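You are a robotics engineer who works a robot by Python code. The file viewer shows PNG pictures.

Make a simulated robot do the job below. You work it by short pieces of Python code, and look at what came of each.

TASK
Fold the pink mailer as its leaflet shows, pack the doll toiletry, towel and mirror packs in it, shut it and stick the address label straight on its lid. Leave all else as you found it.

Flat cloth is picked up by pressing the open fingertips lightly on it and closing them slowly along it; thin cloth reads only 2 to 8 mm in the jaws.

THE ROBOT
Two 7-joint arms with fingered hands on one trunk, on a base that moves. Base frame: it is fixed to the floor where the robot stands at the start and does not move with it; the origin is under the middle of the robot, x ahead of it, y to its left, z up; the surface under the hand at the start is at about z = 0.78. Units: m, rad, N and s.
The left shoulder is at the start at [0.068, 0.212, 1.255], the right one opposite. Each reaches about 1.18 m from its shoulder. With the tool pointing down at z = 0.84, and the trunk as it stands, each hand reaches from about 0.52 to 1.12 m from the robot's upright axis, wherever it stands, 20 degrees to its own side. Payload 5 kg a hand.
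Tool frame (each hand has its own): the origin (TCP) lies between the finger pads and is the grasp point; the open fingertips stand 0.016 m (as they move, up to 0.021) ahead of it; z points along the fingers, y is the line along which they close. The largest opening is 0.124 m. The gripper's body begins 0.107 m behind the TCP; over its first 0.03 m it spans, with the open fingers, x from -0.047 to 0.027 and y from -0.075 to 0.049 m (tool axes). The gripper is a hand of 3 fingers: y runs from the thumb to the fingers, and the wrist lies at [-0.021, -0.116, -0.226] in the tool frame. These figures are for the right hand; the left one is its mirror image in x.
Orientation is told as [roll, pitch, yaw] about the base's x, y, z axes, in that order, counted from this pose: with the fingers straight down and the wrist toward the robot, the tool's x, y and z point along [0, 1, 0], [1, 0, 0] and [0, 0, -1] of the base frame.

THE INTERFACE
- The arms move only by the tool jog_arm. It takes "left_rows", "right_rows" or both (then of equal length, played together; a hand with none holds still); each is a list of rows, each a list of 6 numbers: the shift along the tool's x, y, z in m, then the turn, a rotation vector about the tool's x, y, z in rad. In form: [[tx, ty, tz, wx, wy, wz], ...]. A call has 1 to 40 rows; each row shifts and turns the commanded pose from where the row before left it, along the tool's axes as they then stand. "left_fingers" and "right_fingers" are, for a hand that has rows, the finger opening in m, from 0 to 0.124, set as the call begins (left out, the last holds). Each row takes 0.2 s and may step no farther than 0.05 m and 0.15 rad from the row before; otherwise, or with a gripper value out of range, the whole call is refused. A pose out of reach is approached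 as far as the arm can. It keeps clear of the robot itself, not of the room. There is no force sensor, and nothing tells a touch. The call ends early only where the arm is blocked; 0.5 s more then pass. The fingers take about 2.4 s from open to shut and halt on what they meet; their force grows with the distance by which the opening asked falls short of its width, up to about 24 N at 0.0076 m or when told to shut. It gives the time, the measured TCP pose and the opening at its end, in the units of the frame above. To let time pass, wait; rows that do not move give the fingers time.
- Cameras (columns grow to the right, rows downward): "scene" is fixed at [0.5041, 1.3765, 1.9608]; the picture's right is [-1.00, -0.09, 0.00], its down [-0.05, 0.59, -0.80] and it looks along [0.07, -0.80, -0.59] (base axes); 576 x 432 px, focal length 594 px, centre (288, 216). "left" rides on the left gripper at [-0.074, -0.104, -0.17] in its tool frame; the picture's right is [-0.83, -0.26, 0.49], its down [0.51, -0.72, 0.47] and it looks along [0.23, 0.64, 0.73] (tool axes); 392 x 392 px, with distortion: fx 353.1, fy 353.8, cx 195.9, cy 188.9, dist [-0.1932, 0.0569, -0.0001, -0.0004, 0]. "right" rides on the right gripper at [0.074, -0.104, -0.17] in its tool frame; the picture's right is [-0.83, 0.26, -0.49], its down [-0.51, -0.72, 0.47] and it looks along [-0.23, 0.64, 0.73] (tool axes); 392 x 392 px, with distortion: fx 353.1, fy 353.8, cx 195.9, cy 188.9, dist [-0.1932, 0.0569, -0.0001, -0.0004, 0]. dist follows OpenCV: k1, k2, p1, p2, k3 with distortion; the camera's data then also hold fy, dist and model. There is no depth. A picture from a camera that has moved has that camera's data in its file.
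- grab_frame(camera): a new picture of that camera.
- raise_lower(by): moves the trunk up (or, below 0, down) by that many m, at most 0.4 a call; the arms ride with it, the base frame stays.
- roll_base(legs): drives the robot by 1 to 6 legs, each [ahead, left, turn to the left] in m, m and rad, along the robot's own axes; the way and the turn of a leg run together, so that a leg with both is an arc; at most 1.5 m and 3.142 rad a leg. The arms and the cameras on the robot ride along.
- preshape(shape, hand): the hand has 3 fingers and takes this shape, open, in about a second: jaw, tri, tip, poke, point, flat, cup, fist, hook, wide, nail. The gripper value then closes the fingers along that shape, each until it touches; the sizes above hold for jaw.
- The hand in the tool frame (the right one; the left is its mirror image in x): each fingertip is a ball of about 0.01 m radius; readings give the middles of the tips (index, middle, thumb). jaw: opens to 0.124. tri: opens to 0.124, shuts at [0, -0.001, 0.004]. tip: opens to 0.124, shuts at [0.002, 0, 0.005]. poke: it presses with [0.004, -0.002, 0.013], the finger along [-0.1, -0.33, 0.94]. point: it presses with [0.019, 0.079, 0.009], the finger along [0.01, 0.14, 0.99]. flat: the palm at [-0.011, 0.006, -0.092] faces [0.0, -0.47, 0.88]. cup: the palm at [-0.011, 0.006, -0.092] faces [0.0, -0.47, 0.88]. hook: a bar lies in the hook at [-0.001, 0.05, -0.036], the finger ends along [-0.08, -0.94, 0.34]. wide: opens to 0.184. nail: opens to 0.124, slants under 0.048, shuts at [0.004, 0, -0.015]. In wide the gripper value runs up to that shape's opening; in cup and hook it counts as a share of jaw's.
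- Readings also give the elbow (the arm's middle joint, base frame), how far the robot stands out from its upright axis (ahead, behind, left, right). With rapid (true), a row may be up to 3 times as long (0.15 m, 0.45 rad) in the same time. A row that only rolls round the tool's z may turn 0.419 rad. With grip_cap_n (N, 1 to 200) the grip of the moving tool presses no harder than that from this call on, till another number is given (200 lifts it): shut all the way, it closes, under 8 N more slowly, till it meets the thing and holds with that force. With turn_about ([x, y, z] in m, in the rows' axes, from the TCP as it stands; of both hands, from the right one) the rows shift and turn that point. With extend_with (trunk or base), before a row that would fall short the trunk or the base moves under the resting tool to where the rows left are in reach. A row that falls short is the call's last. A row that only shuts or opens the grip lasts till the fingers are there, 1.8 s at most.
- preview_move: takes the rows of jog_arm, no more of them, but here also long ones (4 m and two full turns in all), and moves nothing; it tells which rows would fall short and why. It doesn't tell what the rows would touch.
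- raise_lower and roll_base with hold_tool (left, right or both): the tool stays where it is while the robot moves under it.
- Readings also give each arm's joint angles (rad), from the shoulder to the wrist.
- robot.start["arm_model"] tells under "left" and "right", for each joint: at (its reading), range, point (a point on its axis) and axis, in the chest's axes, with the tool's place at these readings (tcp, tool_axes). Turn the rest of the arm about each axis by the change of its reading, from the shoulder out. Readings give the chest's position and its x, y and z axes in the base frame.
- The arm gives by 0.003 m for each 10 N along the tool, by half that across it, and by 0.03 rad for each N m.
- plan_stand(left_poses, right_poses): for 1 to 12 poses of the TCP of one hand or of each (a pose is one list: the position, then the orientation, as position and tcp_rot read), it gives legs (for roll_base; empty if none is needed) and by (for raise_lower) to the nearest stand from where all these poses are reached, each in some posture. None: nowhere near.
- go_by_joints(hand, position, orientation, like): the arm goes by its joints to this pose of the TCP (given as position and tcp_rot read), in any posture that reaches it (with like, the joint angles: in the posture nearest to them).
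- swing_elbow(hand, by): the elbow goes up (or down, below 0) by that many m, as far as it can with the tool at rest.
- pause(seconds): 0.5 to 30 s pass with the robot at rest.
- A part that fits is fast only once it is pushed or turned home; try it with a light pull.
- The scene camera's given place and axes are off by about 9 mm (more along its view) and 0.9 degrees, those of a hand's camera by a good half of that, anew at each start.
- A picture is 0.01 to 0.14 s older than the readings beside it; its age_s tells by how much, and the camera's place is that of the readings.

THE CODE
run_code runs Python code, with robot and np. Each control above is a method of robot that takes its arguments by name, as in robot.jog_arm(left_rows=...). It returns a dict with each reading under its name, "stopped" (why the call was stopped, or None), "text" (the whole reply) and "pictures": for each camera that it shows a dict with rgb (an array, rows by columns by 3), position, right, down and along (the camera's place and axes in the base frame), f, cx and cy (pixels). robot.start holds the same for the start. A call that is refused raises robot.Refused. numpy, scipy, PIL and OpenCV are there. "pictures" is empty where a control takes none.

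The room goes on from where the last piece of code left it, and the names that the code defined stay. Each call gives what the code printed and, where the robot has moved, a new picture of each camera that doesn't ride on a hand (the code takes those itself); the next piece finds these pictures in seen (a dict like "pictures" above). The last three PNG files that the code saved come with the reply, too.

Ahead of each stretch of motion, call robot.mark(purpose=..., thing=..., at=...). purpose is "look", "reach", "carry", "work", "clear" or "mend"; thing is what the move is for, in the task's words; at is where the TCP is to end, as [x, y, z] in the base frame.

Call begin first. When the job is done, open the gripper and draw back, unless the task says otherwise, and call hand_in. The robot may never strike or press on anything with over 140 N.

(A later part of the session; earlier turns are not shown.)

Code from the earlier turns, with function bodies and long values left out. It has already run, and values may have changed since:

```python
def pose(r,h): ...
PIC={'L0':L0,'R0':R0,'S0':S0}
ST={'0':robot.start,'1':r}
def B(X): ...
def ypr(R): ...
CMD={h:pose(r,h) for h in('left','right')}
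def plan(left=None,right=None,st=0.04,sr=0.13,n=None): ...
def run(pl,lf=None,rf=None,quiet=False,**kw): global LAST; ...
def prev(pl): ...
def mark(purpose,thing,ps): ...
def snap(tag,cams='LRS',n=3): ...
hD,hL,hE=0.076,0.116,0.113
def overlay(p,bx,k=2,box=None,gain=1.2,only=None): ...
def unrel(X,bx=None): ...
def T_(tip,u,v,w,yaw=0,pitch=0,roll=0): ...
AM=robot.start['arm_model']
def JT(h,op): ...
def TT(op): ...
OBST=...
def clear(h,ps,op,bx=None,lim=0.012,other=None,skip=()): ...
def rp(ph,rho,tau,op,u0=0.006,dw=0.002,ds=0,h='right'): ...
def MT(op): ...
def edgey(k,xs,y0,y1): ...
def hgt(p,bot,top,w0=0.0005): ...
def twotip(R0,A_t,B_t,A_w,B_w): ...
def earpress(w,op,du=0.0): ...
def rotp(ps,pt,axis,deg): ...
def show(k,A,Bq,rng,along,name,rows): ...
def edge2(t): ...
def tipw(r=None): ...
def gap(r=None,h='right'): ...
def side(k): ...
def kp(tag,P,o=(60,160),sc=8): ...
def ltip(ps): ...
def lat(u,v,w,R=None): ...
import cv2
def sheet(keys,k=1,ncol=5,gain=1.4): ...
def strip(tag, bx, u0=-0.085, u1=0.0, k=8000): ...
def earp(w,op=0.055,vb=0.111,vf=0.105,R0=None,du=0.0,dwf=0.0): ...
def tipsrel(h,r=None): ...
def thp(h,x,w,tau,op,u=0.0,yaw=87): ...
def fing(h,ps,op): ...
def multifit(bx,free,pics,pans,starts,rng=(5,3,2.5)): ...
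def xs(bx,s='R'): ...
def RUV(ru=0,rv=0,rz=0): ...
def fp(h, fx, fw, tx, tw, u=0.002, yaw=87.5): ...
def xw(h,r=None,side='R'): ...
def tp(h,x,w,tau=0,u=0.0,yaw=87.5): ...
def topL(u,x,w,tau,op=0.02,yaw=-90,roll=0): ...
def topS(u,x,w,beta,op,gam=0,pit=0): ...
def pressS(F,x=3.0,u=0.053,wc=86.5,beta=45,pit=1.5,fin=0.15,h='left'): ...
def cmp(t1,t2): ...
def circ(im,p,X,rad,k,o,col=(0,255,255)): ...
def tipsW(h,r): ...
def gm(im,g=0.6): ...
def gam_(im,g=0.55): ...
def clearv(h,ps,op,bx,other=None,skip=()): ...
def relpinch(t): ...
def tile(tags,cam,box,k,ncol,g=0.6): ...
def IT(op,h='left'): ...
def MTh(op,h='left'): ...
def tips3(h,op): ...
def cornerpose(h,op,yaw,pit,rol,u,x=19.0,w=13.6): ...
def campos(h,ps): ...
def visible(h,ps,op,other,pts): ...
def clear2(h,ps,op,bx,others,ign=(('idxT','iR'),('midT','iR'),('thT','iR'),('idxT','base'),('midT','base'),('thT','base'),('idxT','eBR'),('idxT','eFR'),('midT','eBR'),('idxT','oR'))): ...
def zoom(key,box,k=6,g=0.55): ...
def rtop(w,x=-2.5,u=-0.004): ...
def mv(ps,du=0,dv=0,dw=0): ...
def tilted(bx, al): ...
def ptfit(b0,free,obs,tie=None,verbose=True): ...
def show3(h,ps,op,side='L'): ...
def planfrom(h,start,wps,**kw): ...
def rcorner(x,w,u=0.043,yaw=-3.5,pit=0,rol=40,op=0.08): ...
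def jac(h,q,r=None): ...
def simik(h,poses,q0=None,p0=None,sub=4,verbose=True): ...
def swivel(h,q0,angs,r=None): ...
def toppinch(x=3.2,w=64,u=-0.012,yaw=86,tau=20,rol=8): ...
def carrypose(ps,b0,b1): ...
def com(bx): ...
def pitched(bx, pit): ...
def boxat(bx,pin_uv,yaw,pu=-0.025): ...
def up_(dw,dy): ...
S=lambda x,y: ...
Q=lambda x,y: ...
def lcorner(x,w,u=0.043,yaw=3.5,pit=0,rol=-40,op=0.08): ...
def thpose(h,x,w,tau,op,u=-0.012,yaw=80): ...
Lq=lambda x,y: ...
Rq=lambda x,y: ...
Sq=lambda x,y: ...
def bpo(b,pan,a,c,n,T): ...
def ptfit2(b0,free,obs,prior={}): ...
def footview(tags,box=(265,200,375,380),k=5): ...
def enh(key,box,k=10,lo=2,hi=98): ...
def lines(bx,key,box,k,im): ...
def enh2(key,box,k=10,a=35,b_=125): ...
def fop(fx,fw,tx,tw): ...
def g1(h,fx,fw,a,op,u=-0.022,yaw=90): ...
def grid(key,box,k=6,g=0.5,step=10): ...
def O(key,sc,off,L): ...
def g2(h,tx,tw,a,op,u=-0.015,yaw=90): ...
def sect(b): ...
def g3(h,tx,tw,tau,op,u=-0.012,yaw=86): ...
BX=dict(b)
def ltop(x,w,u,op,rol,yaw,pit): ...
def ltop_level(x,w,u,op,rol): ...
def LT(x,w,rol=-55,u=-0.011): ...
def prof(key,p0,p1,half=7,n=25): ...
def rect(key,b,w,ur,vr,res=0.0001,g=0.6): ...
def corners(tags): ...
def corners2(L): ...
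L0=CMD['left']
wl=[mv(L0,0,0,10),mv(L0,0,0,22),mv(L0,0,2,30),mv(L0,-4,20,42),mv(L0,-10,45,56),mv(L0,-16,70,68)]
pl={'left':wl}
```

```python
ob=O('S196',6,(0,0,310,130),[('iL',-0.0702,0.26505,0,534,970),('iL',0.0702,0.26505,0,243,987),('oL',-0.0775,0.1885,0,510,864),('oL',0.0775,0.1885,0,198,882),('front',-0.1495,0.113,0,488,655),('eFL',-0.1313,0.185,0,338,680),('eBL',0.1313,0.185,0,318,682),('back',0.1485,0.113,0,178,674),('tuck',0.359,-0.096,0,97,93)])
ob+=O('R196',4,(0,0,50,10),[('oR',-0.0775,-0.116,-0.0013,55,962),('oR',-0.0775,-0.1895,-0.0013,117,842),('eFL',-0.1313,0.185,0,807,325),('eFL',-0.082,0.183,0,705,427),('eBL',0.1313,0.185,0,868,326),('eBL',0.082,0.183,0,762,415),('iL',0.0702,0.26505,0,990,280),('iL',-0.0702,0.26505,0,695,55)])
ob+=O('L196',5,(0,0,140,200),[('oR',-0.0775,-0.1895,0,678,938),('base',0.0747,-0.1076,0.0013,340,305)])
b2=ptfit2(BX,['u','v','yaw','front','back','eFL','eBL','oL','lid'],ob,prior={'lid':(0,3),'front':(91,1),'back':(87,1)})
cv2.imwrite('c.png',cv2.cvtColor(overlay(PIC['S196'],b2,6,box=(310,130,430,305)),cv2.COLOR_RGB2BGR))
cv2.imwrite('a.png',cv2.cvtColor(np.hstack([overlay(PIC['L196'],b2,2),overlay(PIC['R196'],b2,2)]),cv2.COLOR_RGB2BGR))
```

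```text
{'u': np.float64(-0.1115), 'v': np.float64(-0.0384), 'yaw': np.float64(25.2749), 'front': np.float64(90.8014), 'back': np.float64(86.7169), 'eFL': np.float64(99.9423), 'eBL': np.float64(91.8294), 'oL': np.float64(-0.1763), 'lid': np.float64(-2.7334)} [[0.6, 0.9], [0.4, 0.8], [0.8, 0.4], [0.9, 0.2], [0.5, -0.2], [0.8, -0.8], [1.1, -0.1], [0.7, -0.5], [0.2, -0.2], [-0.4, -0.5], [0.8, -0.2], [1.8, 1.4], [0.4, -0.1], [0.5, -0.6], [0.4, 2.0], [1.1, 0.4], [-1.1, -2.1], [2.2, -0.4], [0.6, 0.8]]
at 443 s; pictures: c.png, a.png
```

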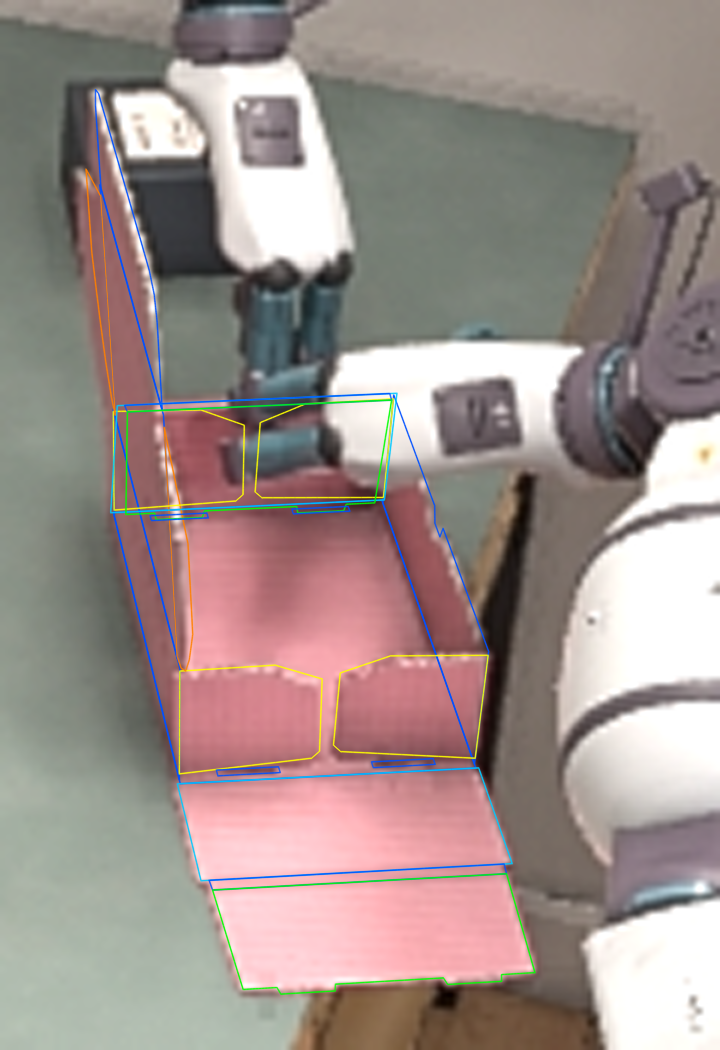

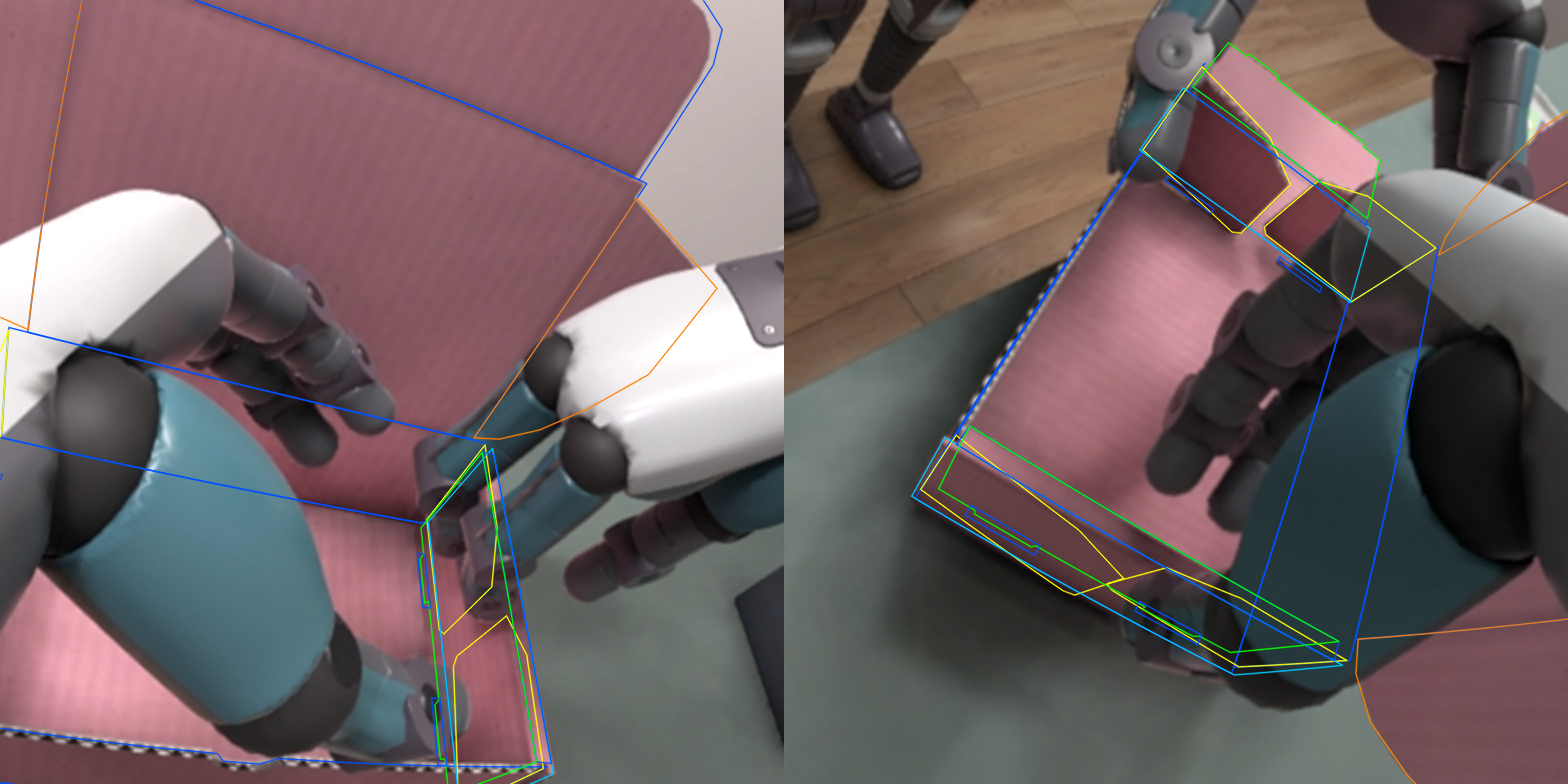

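```python
BX.update(b2); BX.update(eFR=90,eBR=90,oL=0)
print(hL, OBST)
```

```text
0.116 {'table': ((-0.199, -0.63, -0.06), (0.42, 1.5, 0.001)), 'stand': ((-0.03, -0.5, 0), (0.14, -0.34, 0.075)), 'tray': ((-0.166, 0.34, 0), (0.147, 0.587, 0.016)), 'room': ((-2, -1, -1), (1, -0.63, 2))}
at 443 s; pictures: none, as the robot has not moved
```

```python
from scipy.optimize import fsolve
def level(h,op,rol,i=0,j=2):
    def f(a):
        p,R=T_(np.zeros(3),0,0,0,a[0],a[1],rol); X=unrel(B(p+tips3(h,op)@R.T)); return (X[i]-X[j])[1:]*1000
    return fsolve(f,[0,0])
def rleft(x,w,u,op,rol,yaw,pit):
    p,R=T_(np.zeros(3),0,0,0,yaw,pit,rol); X=unrel(B(p+tips3('right',op)@R.T)); m=(X[0]+X[2])/2
    return T_(np.zeros(3),u-m[0],(0.116-x/1000)-m[1],w/1000-m[2],yaw,pit,rol)
aN=level('right',0.026,35); aR=level('right',0.08,55); print(aN,aR)
N0=rleft(40,60,0,0.026,35,*aN); N1=rleft(30,45,0,0.026,35,*aN); N2=rleft(13.5,45,0,0.026,35,*aN)
PIN=rcorner(92,9,0.038,0,-7.4,op=0.066)
print(show3('right',N2,0.026),show3('right',PIN,0.066))
M1=T_(np.array([0,0,0.004]),-0.012,-0.07,0.115,62,-15,8)
M2=T_(np.array([0,0,0.004]),-0.012,-0.01,0.115,30,-18,22)
M3=T_(np.array([0,0,0.004]),-0.005,0.04,0.095,5,-8,32)
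RT=lambda x,w,u=0.007,rol=55: rleft(x,w,u,0.08,rol,*aR)
wr=[M1,M2,M3,N0,N1,N2,rcorner(70,35,0.038,0,-7.4,op=0.066),PIN,rcorner(70,70,0.038,0,-2,48,op=0.08),RT(20,100),RT(6,80)]
simik('right',wr)
print(np.array(AM['right']['range']).round(2).T)
for p,op in zip(wr,[0.026]*6+[0.066]*2+[0.08]*3): print(clear('right',p,op))
```

```text
[-9.6964  5.3588] [-3.405   3.8778]
[[24.0, 13.0, 45.0], [19.0, 33.0, 31.0], [-24.0, 13.0, 45.0]] [[38.0, 92.0, 25.0], [40.0, 111.0, 9.0], [-47.0, 100.0, 9.0]]
0 [ 87. -15.   8.] [-0.85  2.3   0.64  1.3  -0.06  1.1   1.3 ] dq 0.38 elbow [-0.41 -0.34  0.54] wrist [-0.05 -0.28  0.3 ]
1 [ 55. -18.  22.] [-0.8   2.17  0.62  1.57  0.14  0.71  1.58] dq 0.39 elbow [-0.46 -0.38  0.54] wrist [-0.13 -0.25  0.27]
2 [30. -8. 32.] [-0.76  2.18  0.56  1.77  0.3   0.32  1.83] dq 0.39 elbow [-0.46 -0.38  0.55] wrist [-0.18 -0.19  0.26]
3 [16.  5. 35.] [-0.76  2.29  0.49  1.83  0.45  0.1   2.04] dq 0.22 elbow [-0.42 -0.34  0.56] wrist [-0.2  -0.14  0.24]
4 [16.  5. 35.] [-0.81  2.29  0.53  1.83  0.44  0.07  2.02] dq 0.05 elbow [-0.42 -0.34  0.55] wrist [-0.2  -0.13  0.23]
5 [16.  5. 35.] [-0.83  2.29  0.56  1.86  0.45  0.03  2.02] dq 0.04 elbow [-0.42 -0.34  0.54] wrist [-0.21 -0.12  0.23]
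6 [25. -7. 40.] [-1.02  2.14  0.75  1.67  0.34  0.38  1.81] dq 0.34 elbow [-0.46 -0.38  0.48] wrist [-0.18 -0.21  0.18]
7 [25. -7. 40.] [-1.07  2.16  0.75  1.59  0.38  0.44  1.76] dq 0.08 elbow [-0.45 -0.38  0.47] wrist [-0.17 -0.23  0.16]
8 [25. -2. 48.] [-0.92  2.16  0.66  1.65  0.28  0.52  2.05] dq 0.29 elbow [-0.46 -0.38  0.51] wrist [-0.17 -0.22  0.21]
9 [22.  4. 55.] [-0.91  2.21  0.67  1.71  0.37  0.46  2.17] dq 0.12 elbow [-0.44 -0.36  0.51] wrist [-0.17 -0.17  0.22]
10 [22.  4. 55.] [-0.97  2.22  0.71  1.71  0.39  0.44  2.13] dq 0.06 elbow [-0.43 -0.36  0.5 ] wrist [-0.18 -0.16  0.2 ]
[[-1.15 -0.4  -2.57  0.03 -2.86 -2.01 -3.  ]
 [ 2.97  2.57  2.57  2.51  2.86  2.01  3.  ]]




thT-eFL:6
thT-eFL:-10 idxT-eBL:-3
th-front:6
thT-base:-4 thT-table:-2 th-front:1
thT-front:2
idx-lid:7
idxT-eBL:-4 thT-eFL:-2 idx-lid:5 mid-back:6 idxT-wL:9
at 443 s; pictures: none, as the robot has not moved
```

```python
tags=[t for t in ST]
for t in tags:
    r=ST[t]
    if r.get('right_shape')=='wide':
        p,R=pose(r,'right'); X=B(p+np.array(r['right_fingertips'])@R.T)
        print(t,round(r['t'],1),'op',r['right_opening'],ypr(R).round(0),X[0].round(3),X[2].round(3))
```

```text
53 175.5 op 0.1531 [-4. -0. 75.] [-0.056 -0.183  0.061] [-0.247 -0.159  0.064]
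54 175.5 op 0.1531 [-4. -0. 75.] [-0.056 -0.183  0.061] [-0.247 -0.159  0.064]
55 177.0 op 0.1833 [-4. -0. 75.] [-0.059 -0.184  0.061] [-0.263 -0.172  0.053]
56 179.7 op 0.1837 [13. -0. 74.] [-0.098 -0.095  0.047] [-0.296 -0.145  0.037]
57 183.2 op 0.1837 [ 44. -32.  -0.] [-0.251 -0.229 -0.04 ] [-0.371 -0.355 -0.146]
58 185.7 op 0.0658 [ 84. -40.   0.] [-0.207 -0.133  0.12 ] [-0.207 -0.195  0.07 ]
59 187.5 op 0.0572 [ 86. -30.  -0.] [-0.189 -0.049  0.094] [-0.187 -0.12   0.053]
60 190.4 op 0.0584 [86. -9. -1.] [-0.184 -0.047  0.071] [-0.18 -0.12  0.06]
61 190.4 op 0.0584 [86. -9. -1.] [-0.184 -0.047  0.071] [-0.18 -0.12  0.06]
62 194.8 op 0.0571 [86. -9.  0.] [-0.184 -0.044  0.073] [-0.18  -0.12   0.061]
63 196.1 op 0.0571 [86. -9.  0.] [-0.184 -0.044  0.072] [-0.18 -0.12  0.06]
64 197.2 op 0.0576 [86. -9. -0.] [-0.183 -0.044  0.072] [-0.18  -0.122  0.06 ]
65 197.2 op 0.0576 [86. -9. -0.] [-0.183 -0.044  0.072] [-0.18  -0.122  0.06 ]
66 198.4 op 0.0579 [ 87. -21.   0.] [-0.183 -0.047  0.086] [-0.178 -0.12   0.06 ]
67 199.2 op 0.0568 [ 87. -21.   0.] [-0.183 -0.047  0.086] [-0.178 -0.12   0.059]
68 201.9 op 0.0574 [ 87. -21.   0.] [-0.183 -0.047  0.087] [-0.178 -0.12   0.059]
69 203.7 op 0.0569 [ 88. -19.  -0.] [-0.188 -0.05   0.066] [-0.182 -0.125  0.042]
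70 204.6 op 0.0466 [89. -9. -0.] [-0.188 -0.061  0.046] [-0.18  -0.124  0.039]
71 205.8 op 0.033 [89. -6. -0.] [-0.185 -0.075  0.044] [-0.178 -0.118  0.039]
72 208.6 op 0.0171 [90. -1. -0.] [-0.185 -0.087  0.038] [-0.176 -0.115  0.039]
73 209.5 op 0.0181 [90. -1. -0.] [-0.184 -0.091  0.037] [-0.176 -0.115  0.037]
74 209.5 op 0.0181 [90. -1. -0.] [-0.184 -0.091  0.037] [-0.176 -0.115  0.037]
75 211.3 op 0.0183 [90. -1.  0.] [-0.183 -0.083  0.018] [-0.173 -0.118  0.018]
76 212.3 op 0.0149 [90. -1. -0.] [-0.183 -0.088  0.019] [-0.176 -0.119  0.02 ]
77 212.3 op 0.0149 [90. -1. -0.] [-0.183 -0.088  0.019] [-0.176 -0.119  0.02 ]
78 218.0 op 0.0103 [90. -1.  0.] [-0.185 -0.09   0.019] [-0.176 -0.115  0.019]
79 219.1 op 0.0099 [90. -1. -0.] [-0.185 -0.09   0.019] [-0.176 -0.115  0.019]
80 220.3 op 0.0103 [90. -1. -0.] [-0.185 -0.09   0.019] [-0.177 -0.114  0.02 ]
81 222.4 op 0.0229 [90. -1. -0.] [-0.186 -0.083  0.019] [-0.177 -0.12   0.019]
82 224.7 op 0.0209 [90. -1. -0.] [-0.184 -0.084  0.018] [-0.174 -0.121  0.018]
83 226.0 op 0.0222 [90. -1. -0.] [-0.183 -0.084  0.018] [-0.174 -0.121  0.018]
84 228.0 op 0.0231 [90. -1. -0.] [-0.184 -0.084  0.019] [-0.176 -0.122  0.021]
85 229.9 op 0.0141 [92. -1. -0.] [-0.185 -0.093  0.018] [-0.177 -0.12   0.02 ]
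86 234.0 op 0.0123 [92. -1. -0.] [-0.185 -0.093  0.017] [-0.176 -0.118  0.019]
87 235.3 op 0.011 [92. -1. -0.] [-0.186 -0.093  0.017] [-0.176 -0.118  0.019]
88 236.5 op 0.0107 [92. -1. -0.] [-0.186 -0.093  0.018] [-0.177 -0.118  0.019]
89 238.2 op 0.008 [92. -1. -0.] [-0.186 -0.091  0.015] [-0.177 -0.114  0.018]
90 239.4 op 0.0078 [92. -1. -0.] [-0.186 -0.093  0.016] [-0.176 -0.115  0.018]
91 241.1 op 0.0135 [92. -1. -0.] [-0.186 -0.09   0.015] [-0.177 -0.117  0.018]
92 241.1 op 0.0135 [92. -1. -0.] [-0.186 -0.09   0.015] [-0.177 -0.117  0.018]
93 242.7 op 0.012 [92. -1. -0.] [-0.187 -0.092  0.017] [-0.177 -0.118  0.018]
94 243.8 op 0.0096 [92. -1. -0.] [-0.188 -0.092  0.017] [-0.178 -0.116  0.019]
95 245.1 op 0.0249 [92. -1. -0.] [-0.187 -0.083  0.017] [-0.176 -0.127  0.017]
96 247.5 op 0.0389 [92. -1. -0.] [-0.187 -0.075  0.016] [-0.176 -0.133  0.016]
97 248.4 op 0.0375 [92. -1. -0.] [-0.187 -0.077  0.016] [-0.175 -0.13   0.017]
98 249.0 op 0.0373 [92. -1. -0.] [-0.187 -0.078  0.016] [-0.175 -0.129  0.017]
99 249.0 op 0.0373 [92. -1. -0.] [-0.187 -0.078  0.016] [-0.175 -0.129  0.017]
100 255.3 op 0.0345 [92. -1. -0.] [-0.183 -0.083  0.015] [-0.173 -0.132  0.015]
101 257.8 op 0.0383 [92. -1. -0.] [-0.184 -0.079  0.013] [-0.175 -0.136  0.015]
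102 259.6 op 0.038 [92. -1. -0.] [-0.183 -0.081  0.017] [-0.172 -0.139  0.016]
103 262.2 op 0.0387 [92. -1. -0.] [-0.185 -0.079  0.027] [-0.175 -0.135  0.028]
104 264.1 op 0.0418 [92. -1. -0.] [-0.186 -0.078  0.017] [-0.175 -0.138  0.017]
105 265.6 op 0.0414 [92. -1. -0.] [-0.184 -0.078  0.017] [-0.175 -0.138  0.016]
106 268.4 op 0.086 [ 93. -21.  -0.] [-0.186 -0.044  0.094] [-0.169 -0.141  0.058]
107 270.3 op 0.048 [ 91. -18.  -0.] [-0.179 -0.069  0.061] [-0.169 -0.136  0.042]
at 443 s; pictures: none, as the robot has not moved
```

```python
def LF(u,x,w,yaw,tau,op,roll=0): return T_(JT('left',op),u/1000,0.116-x/1000,w/1000,-yaw,-tau,roll)
print(np.array(AM['left']['range']).round(2).T)
for yaw,tau in ((47,38),(60,42),(72,46)):
    print('----',yaw,tau)
    wl=[T_(np.array([0,0,0.004]),-0.04,0.10,0.14,-10,-8,-40),LF(-70,-90,110,yaw*0.7,20,0.184,-18),LF(-112,-100,40,yaw,tau,0.184),LF(-112,-100,-32,yaw,tau,0.184),LF(-55,-72,-28,yaw,tau,0.184),LF(-50,-52,35,yaw,tau,0.15),LF(-40,-20,70,yaw+10,tau,0.10),LF(-20,-10,118,85,40,0.066),LF(-10,45,108,87,42,0.058),LF(-10,52,77,87,18,0.05),LF(-10,24,30,87,0,0.02)]
    simik('left',wl)
    for p in wl[2:5]: print(clear('left',p,0.184))
```

```text
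[[-1.15 -0.4  -2.57  0.03 -2.86 -2.01 -3.  ]
 [ 2.97  2.57  2.57  2.51  2.86  2.01  3.  ]]
---- 47 38
0 [ 15.  -8. -40.] [ 1.34  0.41 -1.35  2.12  0.06 -1.37  1.99] dq 0.35 elbow [-0.41  0.59  0.2 ] wrist [-0.37  0.16  0.28]
1 [ -8. -20. -18.] [ 1.3   0.6  -1.69  2.4  -0.23 -1.43  1.72] dq 0.34 elbow [-0.46  0.67  0.2 ] wrist [-0.52  0.23  0.21]
2 [-22. -38.   0.] [ 1.19  0.57 -1.93  2.19 -0.8  -1.41  1.67] dq 0.57 elbow [-0.49  0.66  0.16] wrist [-0.58  0.23  0.07]
3 [-22. -38.   0.] [ 1.14  0.54 -1.96  2.03 -0.88 -1.35  1.79] dq 0.16 elbow [-0.5   0.65  0.14] wrist [-0.58  0.23 -0.  ]
4 [-22. -38.   0.] [ 1.21  0.54 -1.92  1.97 -0.8  -1.26  1.81] dq 0.09 elbow [-0.48  0.64  0.16] wrist [-0.51  0.23  0.  ]
5 [-22. -38.   0.] [ 1.3   0.54 -1.86  2.12 -0.66 -1.32  1.68] dq 0.15 elbow [-0.45  0.64  0.19] wrist [-0.5   0.22  0.09]
6 [-32. -38.  -0.] [ 1.45  0.57 -1.83  2.14 -0.51 -1.1   1.64] dq 0.22 elbow [-0.42  0.66  0.24] wrist [-0.44  0.23  0.14]
7 [-60. -40.   0.] [ 1.65  0.71 -1.8   2.03 -0.58 -0.34  1.76] dq 0.76 elbow [-0.41  0.71  0.33] wrist [-0.31  0.31  0.19]
8 [-62. -42.   0.] [ 1.58  0.6  -1.71  1.88 -0.64 -0.26  1.8 ] dq 0.15 elbow [-0.39  0.67  0.3 ] wrist [-0.27  0.26  0.17]
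9 [-62. -18.   0.] [ 2.15  0.33 -2.24  1.86 -0.02 -0.33  1.77] dq 0.62 elbow [-0.3   0.56  0.51] wrist [-0.24  0.21  0.25]
10 [-62.   0.   0.] [ 2.36  0.02 -2.52  1.75  0.33 -0.17  1.8 ] dq 0.36 elbow [-0.3   0.42  0.61] wrist [-0.21  0.17  0.26]


mid-iL:-5 idx-bL:4 idx-oL:4
---- 60 42
0 [ 15.  -8. -40.] [ 1.34  0.41 -1.35  2.12  0.06 -1.37  1.99] dq 0.35 elbow [-0.41  0.59  0.2 ] wrist [-0.37  0.16  0.28]
1 [-17. -20. -18.] [ 1.33  0.71 -1.68  2.41 -0.17 -1.19  1.64] dq 0.34 elbow [-0.47  0.71  0.23] wrist [-0.5   0.27  0.21]
2 [-35. -42.  -0.] [ 1.13  0.72 -1.83  2.16 -0.96 -1.01  1.72] dq 0.79 elbow [-0.53  0.72  0.18] wrist [-0.54  0.29  0.05]
3 [-35. -42.  -0.] [ 1.07  0.68 -1.84  1.99 -1.09 -0.98  1.85] dq 0.17 elbow [-0.54  0.7   0.15] wrist [-0.54  0.29 -0.02]
4 [-35. -42.  -0.] [ 1.14  0.66 -1.8   1.92 -1.03 -0.9   1.89] dq 0.08 elbow [-0.52  0.69  0.16] wrist [-0.48  0.29 -0.02]
5 [-35. -42.  -0.] [ 1.24  0.67 -1.77  2.08 -0.82 -0.94  1.72] dq 0.2 elbow [-0.49  0.7   0.19] wrist [-0.47  0.27  0.07]
6 [-45. -42.   0.] [ 1.41  0.68 -1.77  2.08 -0.68 -0.72  1.7 ] dq 0.22 elbow [-0.45  0.7   0.25] wrist [-0.4   0.28  0.12]
7 [-60. -40.   0.] [ 1.63  0.71 -1.78  2.03 -0.55 -0.34  1.73] dq 0.38 elbow [-0.41  0.72  0.32] wrist [-0.31  0.31  0.19]
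8 [-62. -42.   0.] [ 1.57  0.6  -1.7   1.88 -0.61 -0.26  1.76] dq 0.15 elbow [-0.4   0.67  0.29] wrist [-0.27  0.26  0.17]
9 [-62. -18.   0.] [ 2.14  0.33 -2.23  1.86  0.   -0.33  1.74] dq 0.61 elbow [-0.3   0.56  0.51] wrist [-0.24  0.21  0.25]
10 [-62.   0.   0.] [ 2.36  0.03 -2.52  1.75  0.36 -0.17  1.77] dq 0.36 elbow [-0.3   0.42  0.61] wrist [-0.21  0.17  0.26]


mid-iL:-5 idx-bL:6 idx-oL:9
---- 72 46
0 [ 15.  -8. -40.] [ 1.34  0.41 -1.35  2.12  0.06 -1.37  1.99] dq 0.35 elbow [-0.41  0.59  0.2 ] wrist [-0.37  0.16  0.28]
1 [-25. -20. -18.] [ 1.37  0.8  -1.68  2.39 -0.1  -0.97  1.56] dq 0.43 elbow [-0.48  0.74  0.26] wrist [-0.48  0.3   0.21]
2 [-47. -46.   0.] [ 1.    0.81 -1.6   2.08 -1.2  -0.6   1.87] dq 1.1 elbow [-0.58  0.75  0.17] wrist [-0.5   0.34  0.03]
3 [-47. -46.   0.] [ 0.94  0.75 -1.61  1.91 -1.42 -0.6   2.07] dq 0.22 elbow [-0.59  0.73  0.15] wrist [-0.5   0.34 -0.05]
4 [-47. -46.   0.] [ 1.01  0.72 -1.58  1.83 -1.41 -0.53  2.14] dq 0.08 elbow [-0.56  0.71  0.15] wrist [-0.44  0.34 -0.04]
5 [-47. -46.   0.] [ 1.1   0.75 -1.57  2.   -1.07 -0.54  1.85] dq 0.34 elbow [-0.54  0.73  0.18] wrist [-0.42  0.32  0.04]
6 [-57. -46.   0.] [ 1.27  0.73 -1.56  1.98 -0.97 -0.32  1.87] dq 0.21 elbow [-0.49  0.72  0.22] wrist [-0.35  0.32  0.1 ]
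7 [-60. -40.   0.] [ 1.64  0.71 -1.79  2.03 -0.57 -0.34  1.74] dq 0.4 elbow [-0.41  0.72  0.33] wrist [-0.31  0.31  0.19]
8 [-62. -42.   0.] [ 1.58  0.6  -1.7   1.88 -0.63 -0.26  1.78] dq 0.15 elbow [-0.39  0.67  0.29] wrist [-0.27  0.26  0.17]
9 [-62. -18.   0.] [ 2.14  0.33 -2.24  1.86 -0.01 -0.33  1.76] dq 0.62 elbow [-0.3   0.56  0.51] wrist [-0.24  0.21  0.25]
10 [-62.   0.   0.] [ 2.36  0.03 -2.52  1.75  0.35 -0.17  1.78] dq 0.36 elbow [-0.3   0.42  0.61] wrist [-0.21  0.17  0.26]


mid-iL:-1 idx-bL:10
at 443 s; pictures: none, as the robot has not moved
```

```python
def RN(x,w,u=-0.022,yaw=-7,pit=-7,rol=38,op=0.026): return T_(TT(op),u,0.116-x/1000,w/1000,yaw,pit,rol)
print(show3('right',RN(14,38),0.026))
PIN=rcorner(92,9,0.043,0,-7.4,op=0.062); print(show3('right',PIN,0.062), clear('right',PIN,0.062))
yw,ta=55,42
L1=T_(np.array([0,0,0.004]),-0.04,0.10,0.145,-10,-8,-40); L2=LF(-75,-90,110,38,22,0.184,-18); L3=LF(-112,-100,40,yw,ta,0.184); L4=LF(-112,-98,-34,yw,ta,0.184)
M1=T_(np.array([0,0,0.004]),-0.012,-0.09,0.112,66,-15,6)
M2=T_(np.array([0,0,0.004]),-0.012,-0.02,0.112,30,-18,22)
M3=T_(np.array([0,0,0.004]),-0.002,0.035,0.09,2,-12,34)
pl=plan(left=[L1,L2,L3,L4],right=[M1,M2,M3,RN(40,52),RN(32,38)],st=0.04,sr=0.12)
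n=len(pl['left']); print(n)
for i in range(n):
    opl=min(0.184,0.08+0.0105*(i+1))
    print(i,'L',clear('left',pl['left'][i],opl,other=(pl['right'][i],0.026)),'| R',clear('right',pl['right'][i],0.026))
r=prev(pl)
```

```text
[[24.0, 12.0, 48.0], [23.0, 32.0, 33.0], [-22.0, 14.0, 38.0]]
[[43.0, 92.0, 25.0], [45.0, 111.0, 9.0], [-38.0, 100.0, 9.0]] midT-base:-4 midT-table:-2 th-front:8
17
0 L  | R 
1 L  | R 
2 L  | R 
3 L  | R 
4 L  | R 
5 L  | R 
6 L  | R 
7 L  | R 
8 L  | R 
9 L  | R 
10 L  | R 
11 L  | R 
12 L  | R 
13 L  | R 
14 L  | R 
15 L  | R 
16 L  | R thT-eFL:8
every row is in reach
left fingertips at the last pose, as now bent (base frame): [[0.233, 0.046, 0.692], [0.251, 0.064, 0.692], [0.186, 0.106, 0.626]]
right fingertips at the last pose, as now bent (base frame): [[0.418, -0.06, 0.828], [0.42, -0.079, 0.812], [0.374, -0.07, 0.817]]
at 443 s; pictures: scene
```

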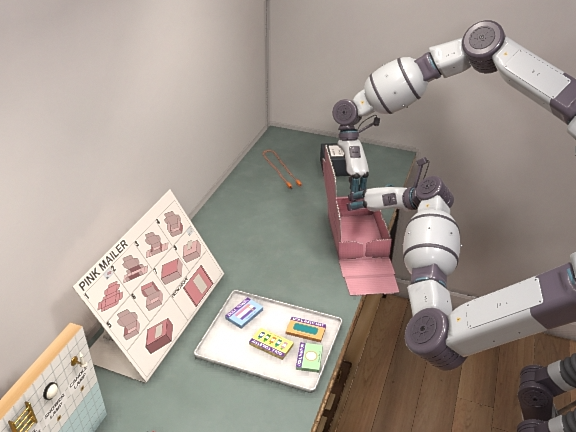

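```python
mark('reach','pink mailer: left side wall and its ears',pl['left'][-1])
r=run(pl,lf=0.184)
print(xw('right',side='L'))
snap('197')
cv2.imwrite('a.png',cv2.cvtColor(np.hstack([overlay(PIC['L197'],BX,2),overlay(PIC['R197'],BX,2)]),cv2.COLOR_RGB2BGR))
```

```text
t 447.5 stopped None
left [-0.3636  0.133  -0.1175] [-29.6 -42.1   0.2] err mm [-2.8 -2.  -1.3] deg 0.4 open 0.1836 elbow [-0.52  0.67  0.15] q [1.122, 0.607, -1.934, 1.981, -1.035, -1.159, 1.854]
   tips [[-0.3138, 0.0947, -0.0361], [-0.301, 0.1153, -0.0347], [-0.4422, 0.1772, -0.1712]]
right [-0.1458  0.0354  0.0419] [18.4 -7.3 38. ] err mm [-1.   2.1 -1.7] deg 0.3 open 0.0228 elbow [-0.48 -0.4   0.46] q [-1.115, 2.084, 0.904, 1.834, 0.436, 0.087, 1.71]
   tips [[-0.1275, 0.0515, 0.0464], [-0.1208, 0.0345, 0.0306], [-0.1678, 0.0306, 0.0361]]
EXTRA ["left joints allow a turn about the tool's z of: [5.236, -2.793]", "right joints allow a turn about the tool's z of: [3.316, -6.283]"]
[[23.9, 27.8, 46.4], [22.7, 46.1, 30.6], [-21.5, 29.5, 36.1]]
at 448 s; pictures: scene, a.png
```

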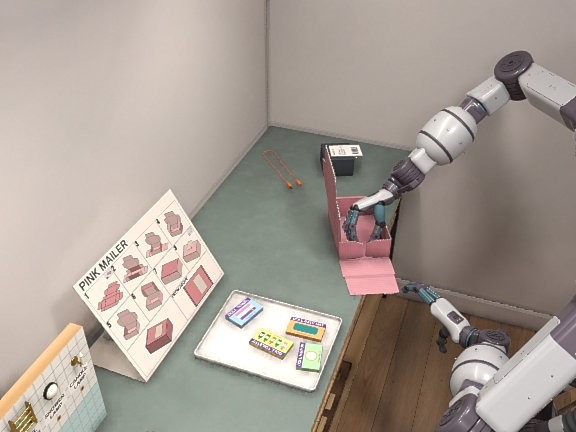

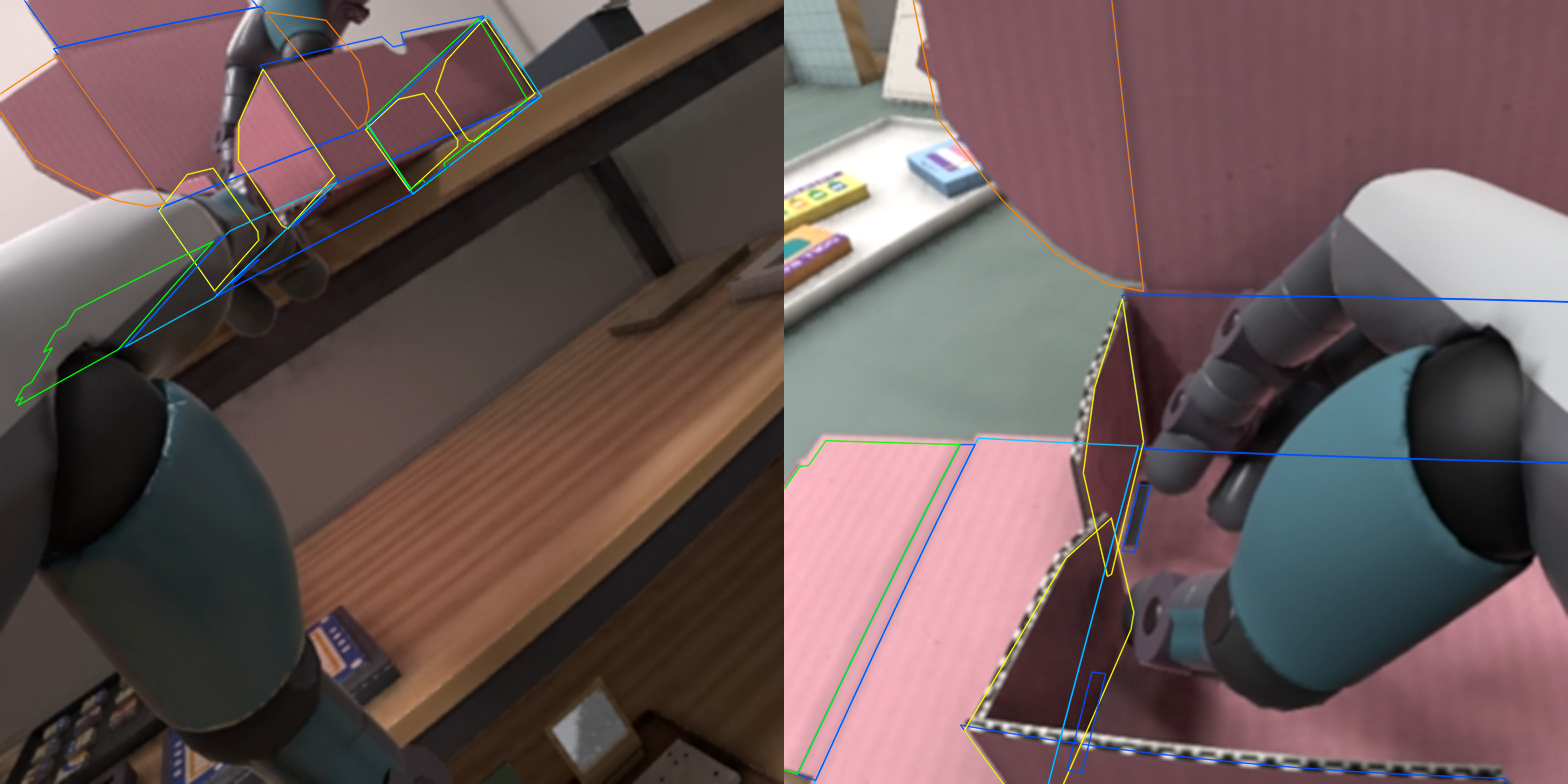

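```python
wr=[RN(24,39),RN(16,39),RN(16,39)]
pl={'right':wr}
ok='every row' in prev(pl)['text']
w2=[RN(45,36),rcorner(80,28,0.04,-2,-7.4,op=0.062),rcorner(92,20,0.043,0,-7.4,op=0.062),rcorner(92,14,0.043,0,-7.4,op=0.062),PIN]
ok2='every row' in prev({'right':wr+w2})['text']
if ok and ok2:
    mark('work','pink mailer: set the front left ear upright',wr[-1])
    r=run(pl)
    print(xw('right',side='L'))
    mark('reach','pink mailer: pin the floor',PIN)
    r=run({'right':w2},rf=0.066)
    print(xw('right',side='L'))
    snap('198')
    cv2.imwrite('a.png',cv2.cvtColor(np.hstack([overlay(PIC['L198'],BX,2),overlay(PIC['R198'],BX,2)]),cv2.COLOR_RGB2BGR))
```

```text
every row is in reach
right fingertips at the last pose, as now bent (base frame): [[0.415, -0.044, 0.828], [0.417, -0.064, 0.813], [0.371, -0.054, 0.818]]
every row is in reach
right fingertips at the last pose, as now bent (base frame): [[0.43, -0.12, 0.802], [0.435, -0.139, 0.786], [0.388, -0.136, 0.791]]
t 448.3 stopped None
right [-0.1527  0.0492  0.0458] [18.3 -7.2 37.9] err mm [-1.2  1.5  1.2] deg 0.3 open 0.0228 elbow [-0.48 -0.4   0.45] q [-1.136, 2.082, 0.935, 1.864, 0.442, 0.049, 1.7]
   tips [[-0.1345, 0.0654, 0.0503], [-0.1278, 0.0483, 0.0345], [-0.1748, 0.0445, 0.04]]
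EXTRA ["right joints allow a turn about the tool's z of: [3.316, -6.283]"]
[[23.6, 12.3, 50.3], [22.3, 30.7, 34.5], [-21.8, 14.0, 40.0]]
t 449.8 stopped None
right [-0.1138 -0.0222  0.0236] [25.1 -7.6 40.5] err mm [1.2 2.2 6.2] deg 0.5 open 0.0633 elbow [-0.45 -0.38  0.47] q [-1.052, 2.18, 0.731, 1.574, 0.417, 0.449, 1.749]
   tips [[-0.0799, 0.0042, 0.0303], [-0.0713, -0.0103, 0.0151], [-0.1528, -0.0342, 0.0176]]
EXTRA ["right joints allow a turn about the tool's z of: [0.873, -1.222]"]
[[46.8, 90.9, 30.3], [48.4, 107.8, 15.1], [-35.5, 94.6, 17.6]]
at 450 s; pictures: scene, a.png
```

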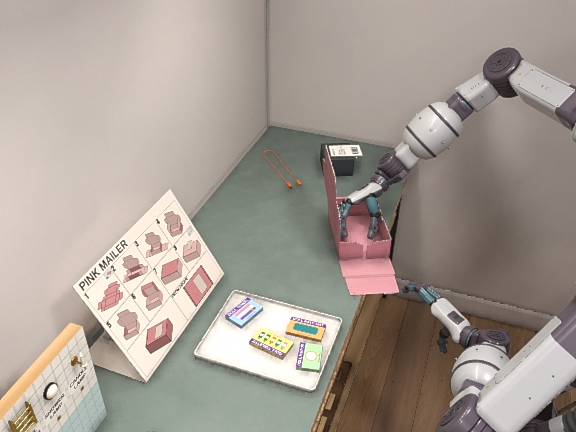

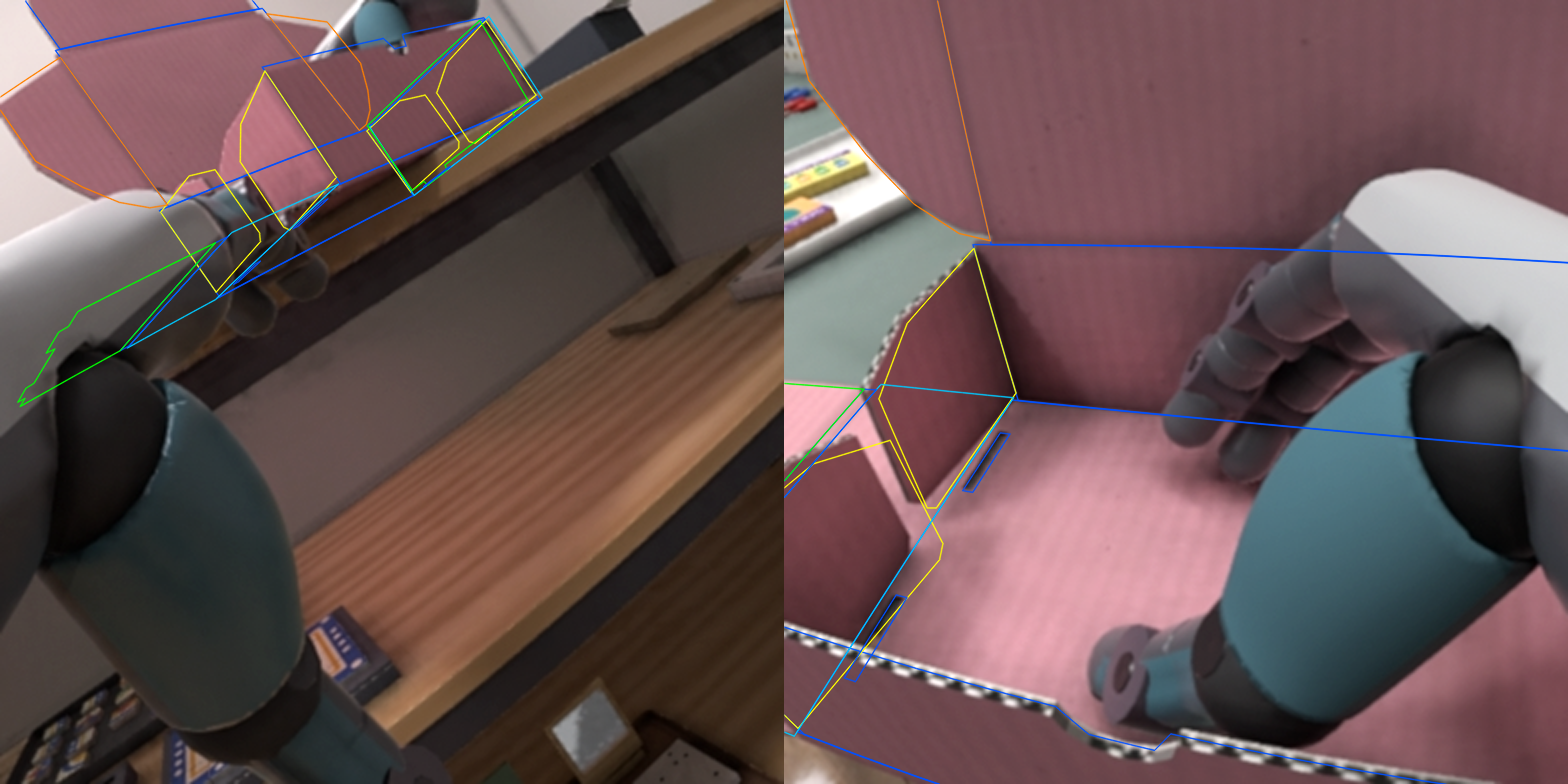

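```python
BX.update(eFL=86,eBL=86)
PIN=rcorner(94,9.5,0.043,0,-9,op=0.066)
wl=[LF(-85,-85,-34,55,42,0.184),LF(-58,-72,-30,55,42,0.184),LF(-55,-69,-8,55,42,0.184),LF(-53,-66,14,55,42,0.184)]
pl={'left':wl,'right':[PIN]*4}
for p in wl: print(clear('left',p,0.184))
key=np.array([[0,-53,-66,14,55,42],[3,-50,-56,38,56,42],[6,-44,-38,60,62,42],[9,-33,-24,86,73,41],[12,-20,-14,116,85,40]],float)
w2=[]
for i in range(1,13):
    u_,x_,w_,y_,t_=[np.interp(i,key[:,0],key[:,j]) for j in range(1,6)]
    op=max(0.06,0.184-0.0104*i); w2.append(LF(u_,x_,w_,y_,t_,op))
    th_=np.degrees(np.arctan2(w_,-x_))+np.degrees(np.arcsin(12.8/np.hypot(w_,x_)))
    print(i,round(op,3),round(th_),clear('left',w2[-1],op,bx=dict(BX,oL=min(th_,90)),other=(PIN,0.066)))
print(prev({'left':wl+w2,'right':[PIN]*16})['text'][:30])
```

```text
mid-iL:-1 idx-bL:9 idx-oL:10
mid-iL:-11 idx-bL:-9 idx-oL:-9
idxT-oL:1 midT-bL:1 midT-iL:2
1 0.174 30 idx-bL:-5 idx-oL:-4 idx-iL:-4
2 0.163 38 idx-bL:-4 idx-iL:-4 idx-oL:-4
3 0.153 45 idx-bL:-4 idx-iL:-4 idxT-oL:-3
4 0.142 53 idxT-oL:-3 idx-bL:-3 idx-iL:-3
5 0.132 61 idxT-oL:-3 idxT-bL:-3 idx-iL:-2
6 0.122 68 idxT-oL:-3 idxT-bL:-2 idxT-iL:-1
7 0.111 74 idxT-oL:-3 idxT-bL:-3 idxT-iL:-1
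8 0.101 79 idxT-bL:-3 idxT-iL:-2 idxT-oL:-1
9 0.09 83 idxT-iL:-2 idxT-bL:-0 idxT-oL:5
10 0.08 85 idxT-iL:-1 idxT-bL:7
11 0.07 88 idxT-iL:-0
12 0.06 89 idxT-iL:0
every row is in reach
left fingertips at the last pose, as now bent (base frame): [[0.36, -0.06, 0.953], [0.384, -0.054, 0.953], [0.326, 0.093, 0.822]]
right fingertips at the last pose, as now bent (base frame): [[0.448, -0.12, 0.806], [0.453, -0.136, 0.792], [0.368, -0.139, 0.791]]
every row is in reach
left fin
at 450 s; pictures: scene
```

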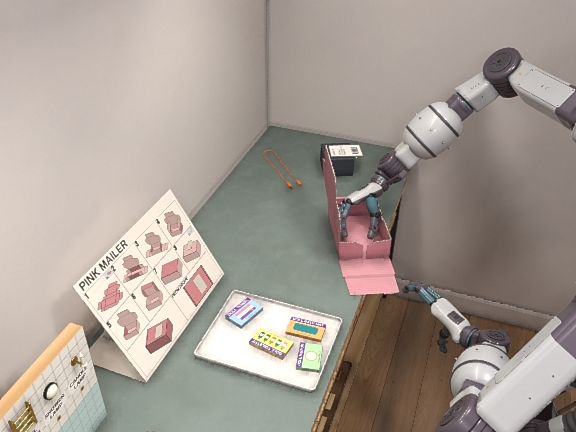

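```python
wl=[LF(-85,-85,-40,55,42,0.184),LF(-58,-72,-36,55,42,0.184),LF(-55,-69,-10,55,42,0.184),LF(-53,-66,14,55,42,0.184)]
mark('work','pink mailer: raise the left outer wall',w2[-1])
r=run({'left':wl,'right':[PIN]*4},quiet=True)
print(xw('left',side='L'),xw('right',side='L'))
if not r['stopped']:
    r=run({'left':w2,'right':[PIN]*12},lf=0.06)
    print(xw('left',side='L'),xw('right',side='L'))
snap('199')
BX.update(oL=89,eFL=90,eBL=90)
cv2.imwrite('a.png',cv2.cvtColor(np.hstack([overlay(PIC['L199'],BX,2),overlay(PIC['R199'],BX,2)]),cv2.COLOR_RGB2BGR))
```

```text
[[-67.4, -61.4, 12.7], [-47.7, -73.3, 13.4], [-148.5, -190.6, -122.4]] [[44.5, 91.4, 31.0], [47.8, 110.1, 15.9], [-38.3, 95.6, 15.6]]
t 455.0 stopped None
left [-0.2074  0.0958  0.0953] [-59.8 -40.2   0.5] err mm [-2.  -1.6  1.4] deg 0.5 open 0.0599 elbow [-0.41  0.71  0.34] q [1.67, 0.71, -1.824, 2.033, -0.606, -0.361, 1.796]
   tips [[-0.1977, 0.0644, 0.116], [-0.1766, 0.0724, 0.1186], [-0.2219, 0.1216, 0.066]]
right [-0.1144 -0.0245  0.0255] [24.9 -8.4 40.3] err mm [1.3 2.4 6.5] deg 0.7 open 0.0741 elbow [-0.45 -0.37  0.48] q [-1.025, 2.182, 0.696, 1.581, 0.483, 0.457, 1.689]
   tips [[-0.0797, 0.0013, 0.0331], [-0.0714, -0.0126, 0.0189], [-0.1544, -0.0409, 0.0167]]
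EXTRA ["left joints allow a turn about the tool's z of: [4.887, -2.618]", "right joints allow a turn about the tool's z of: [1.047, -1.396]"]
[[-34.1, -13.8, 116.0], [-11.5, -12.0, 118.6], [-31.5, -75.9, 66.0]] [[45.7, 93.7, 33.1], [47.3, 109.8, 18.9], [-39.8, 99.9, 16.7]]
at 455 s; pictures: scene, a.png
```

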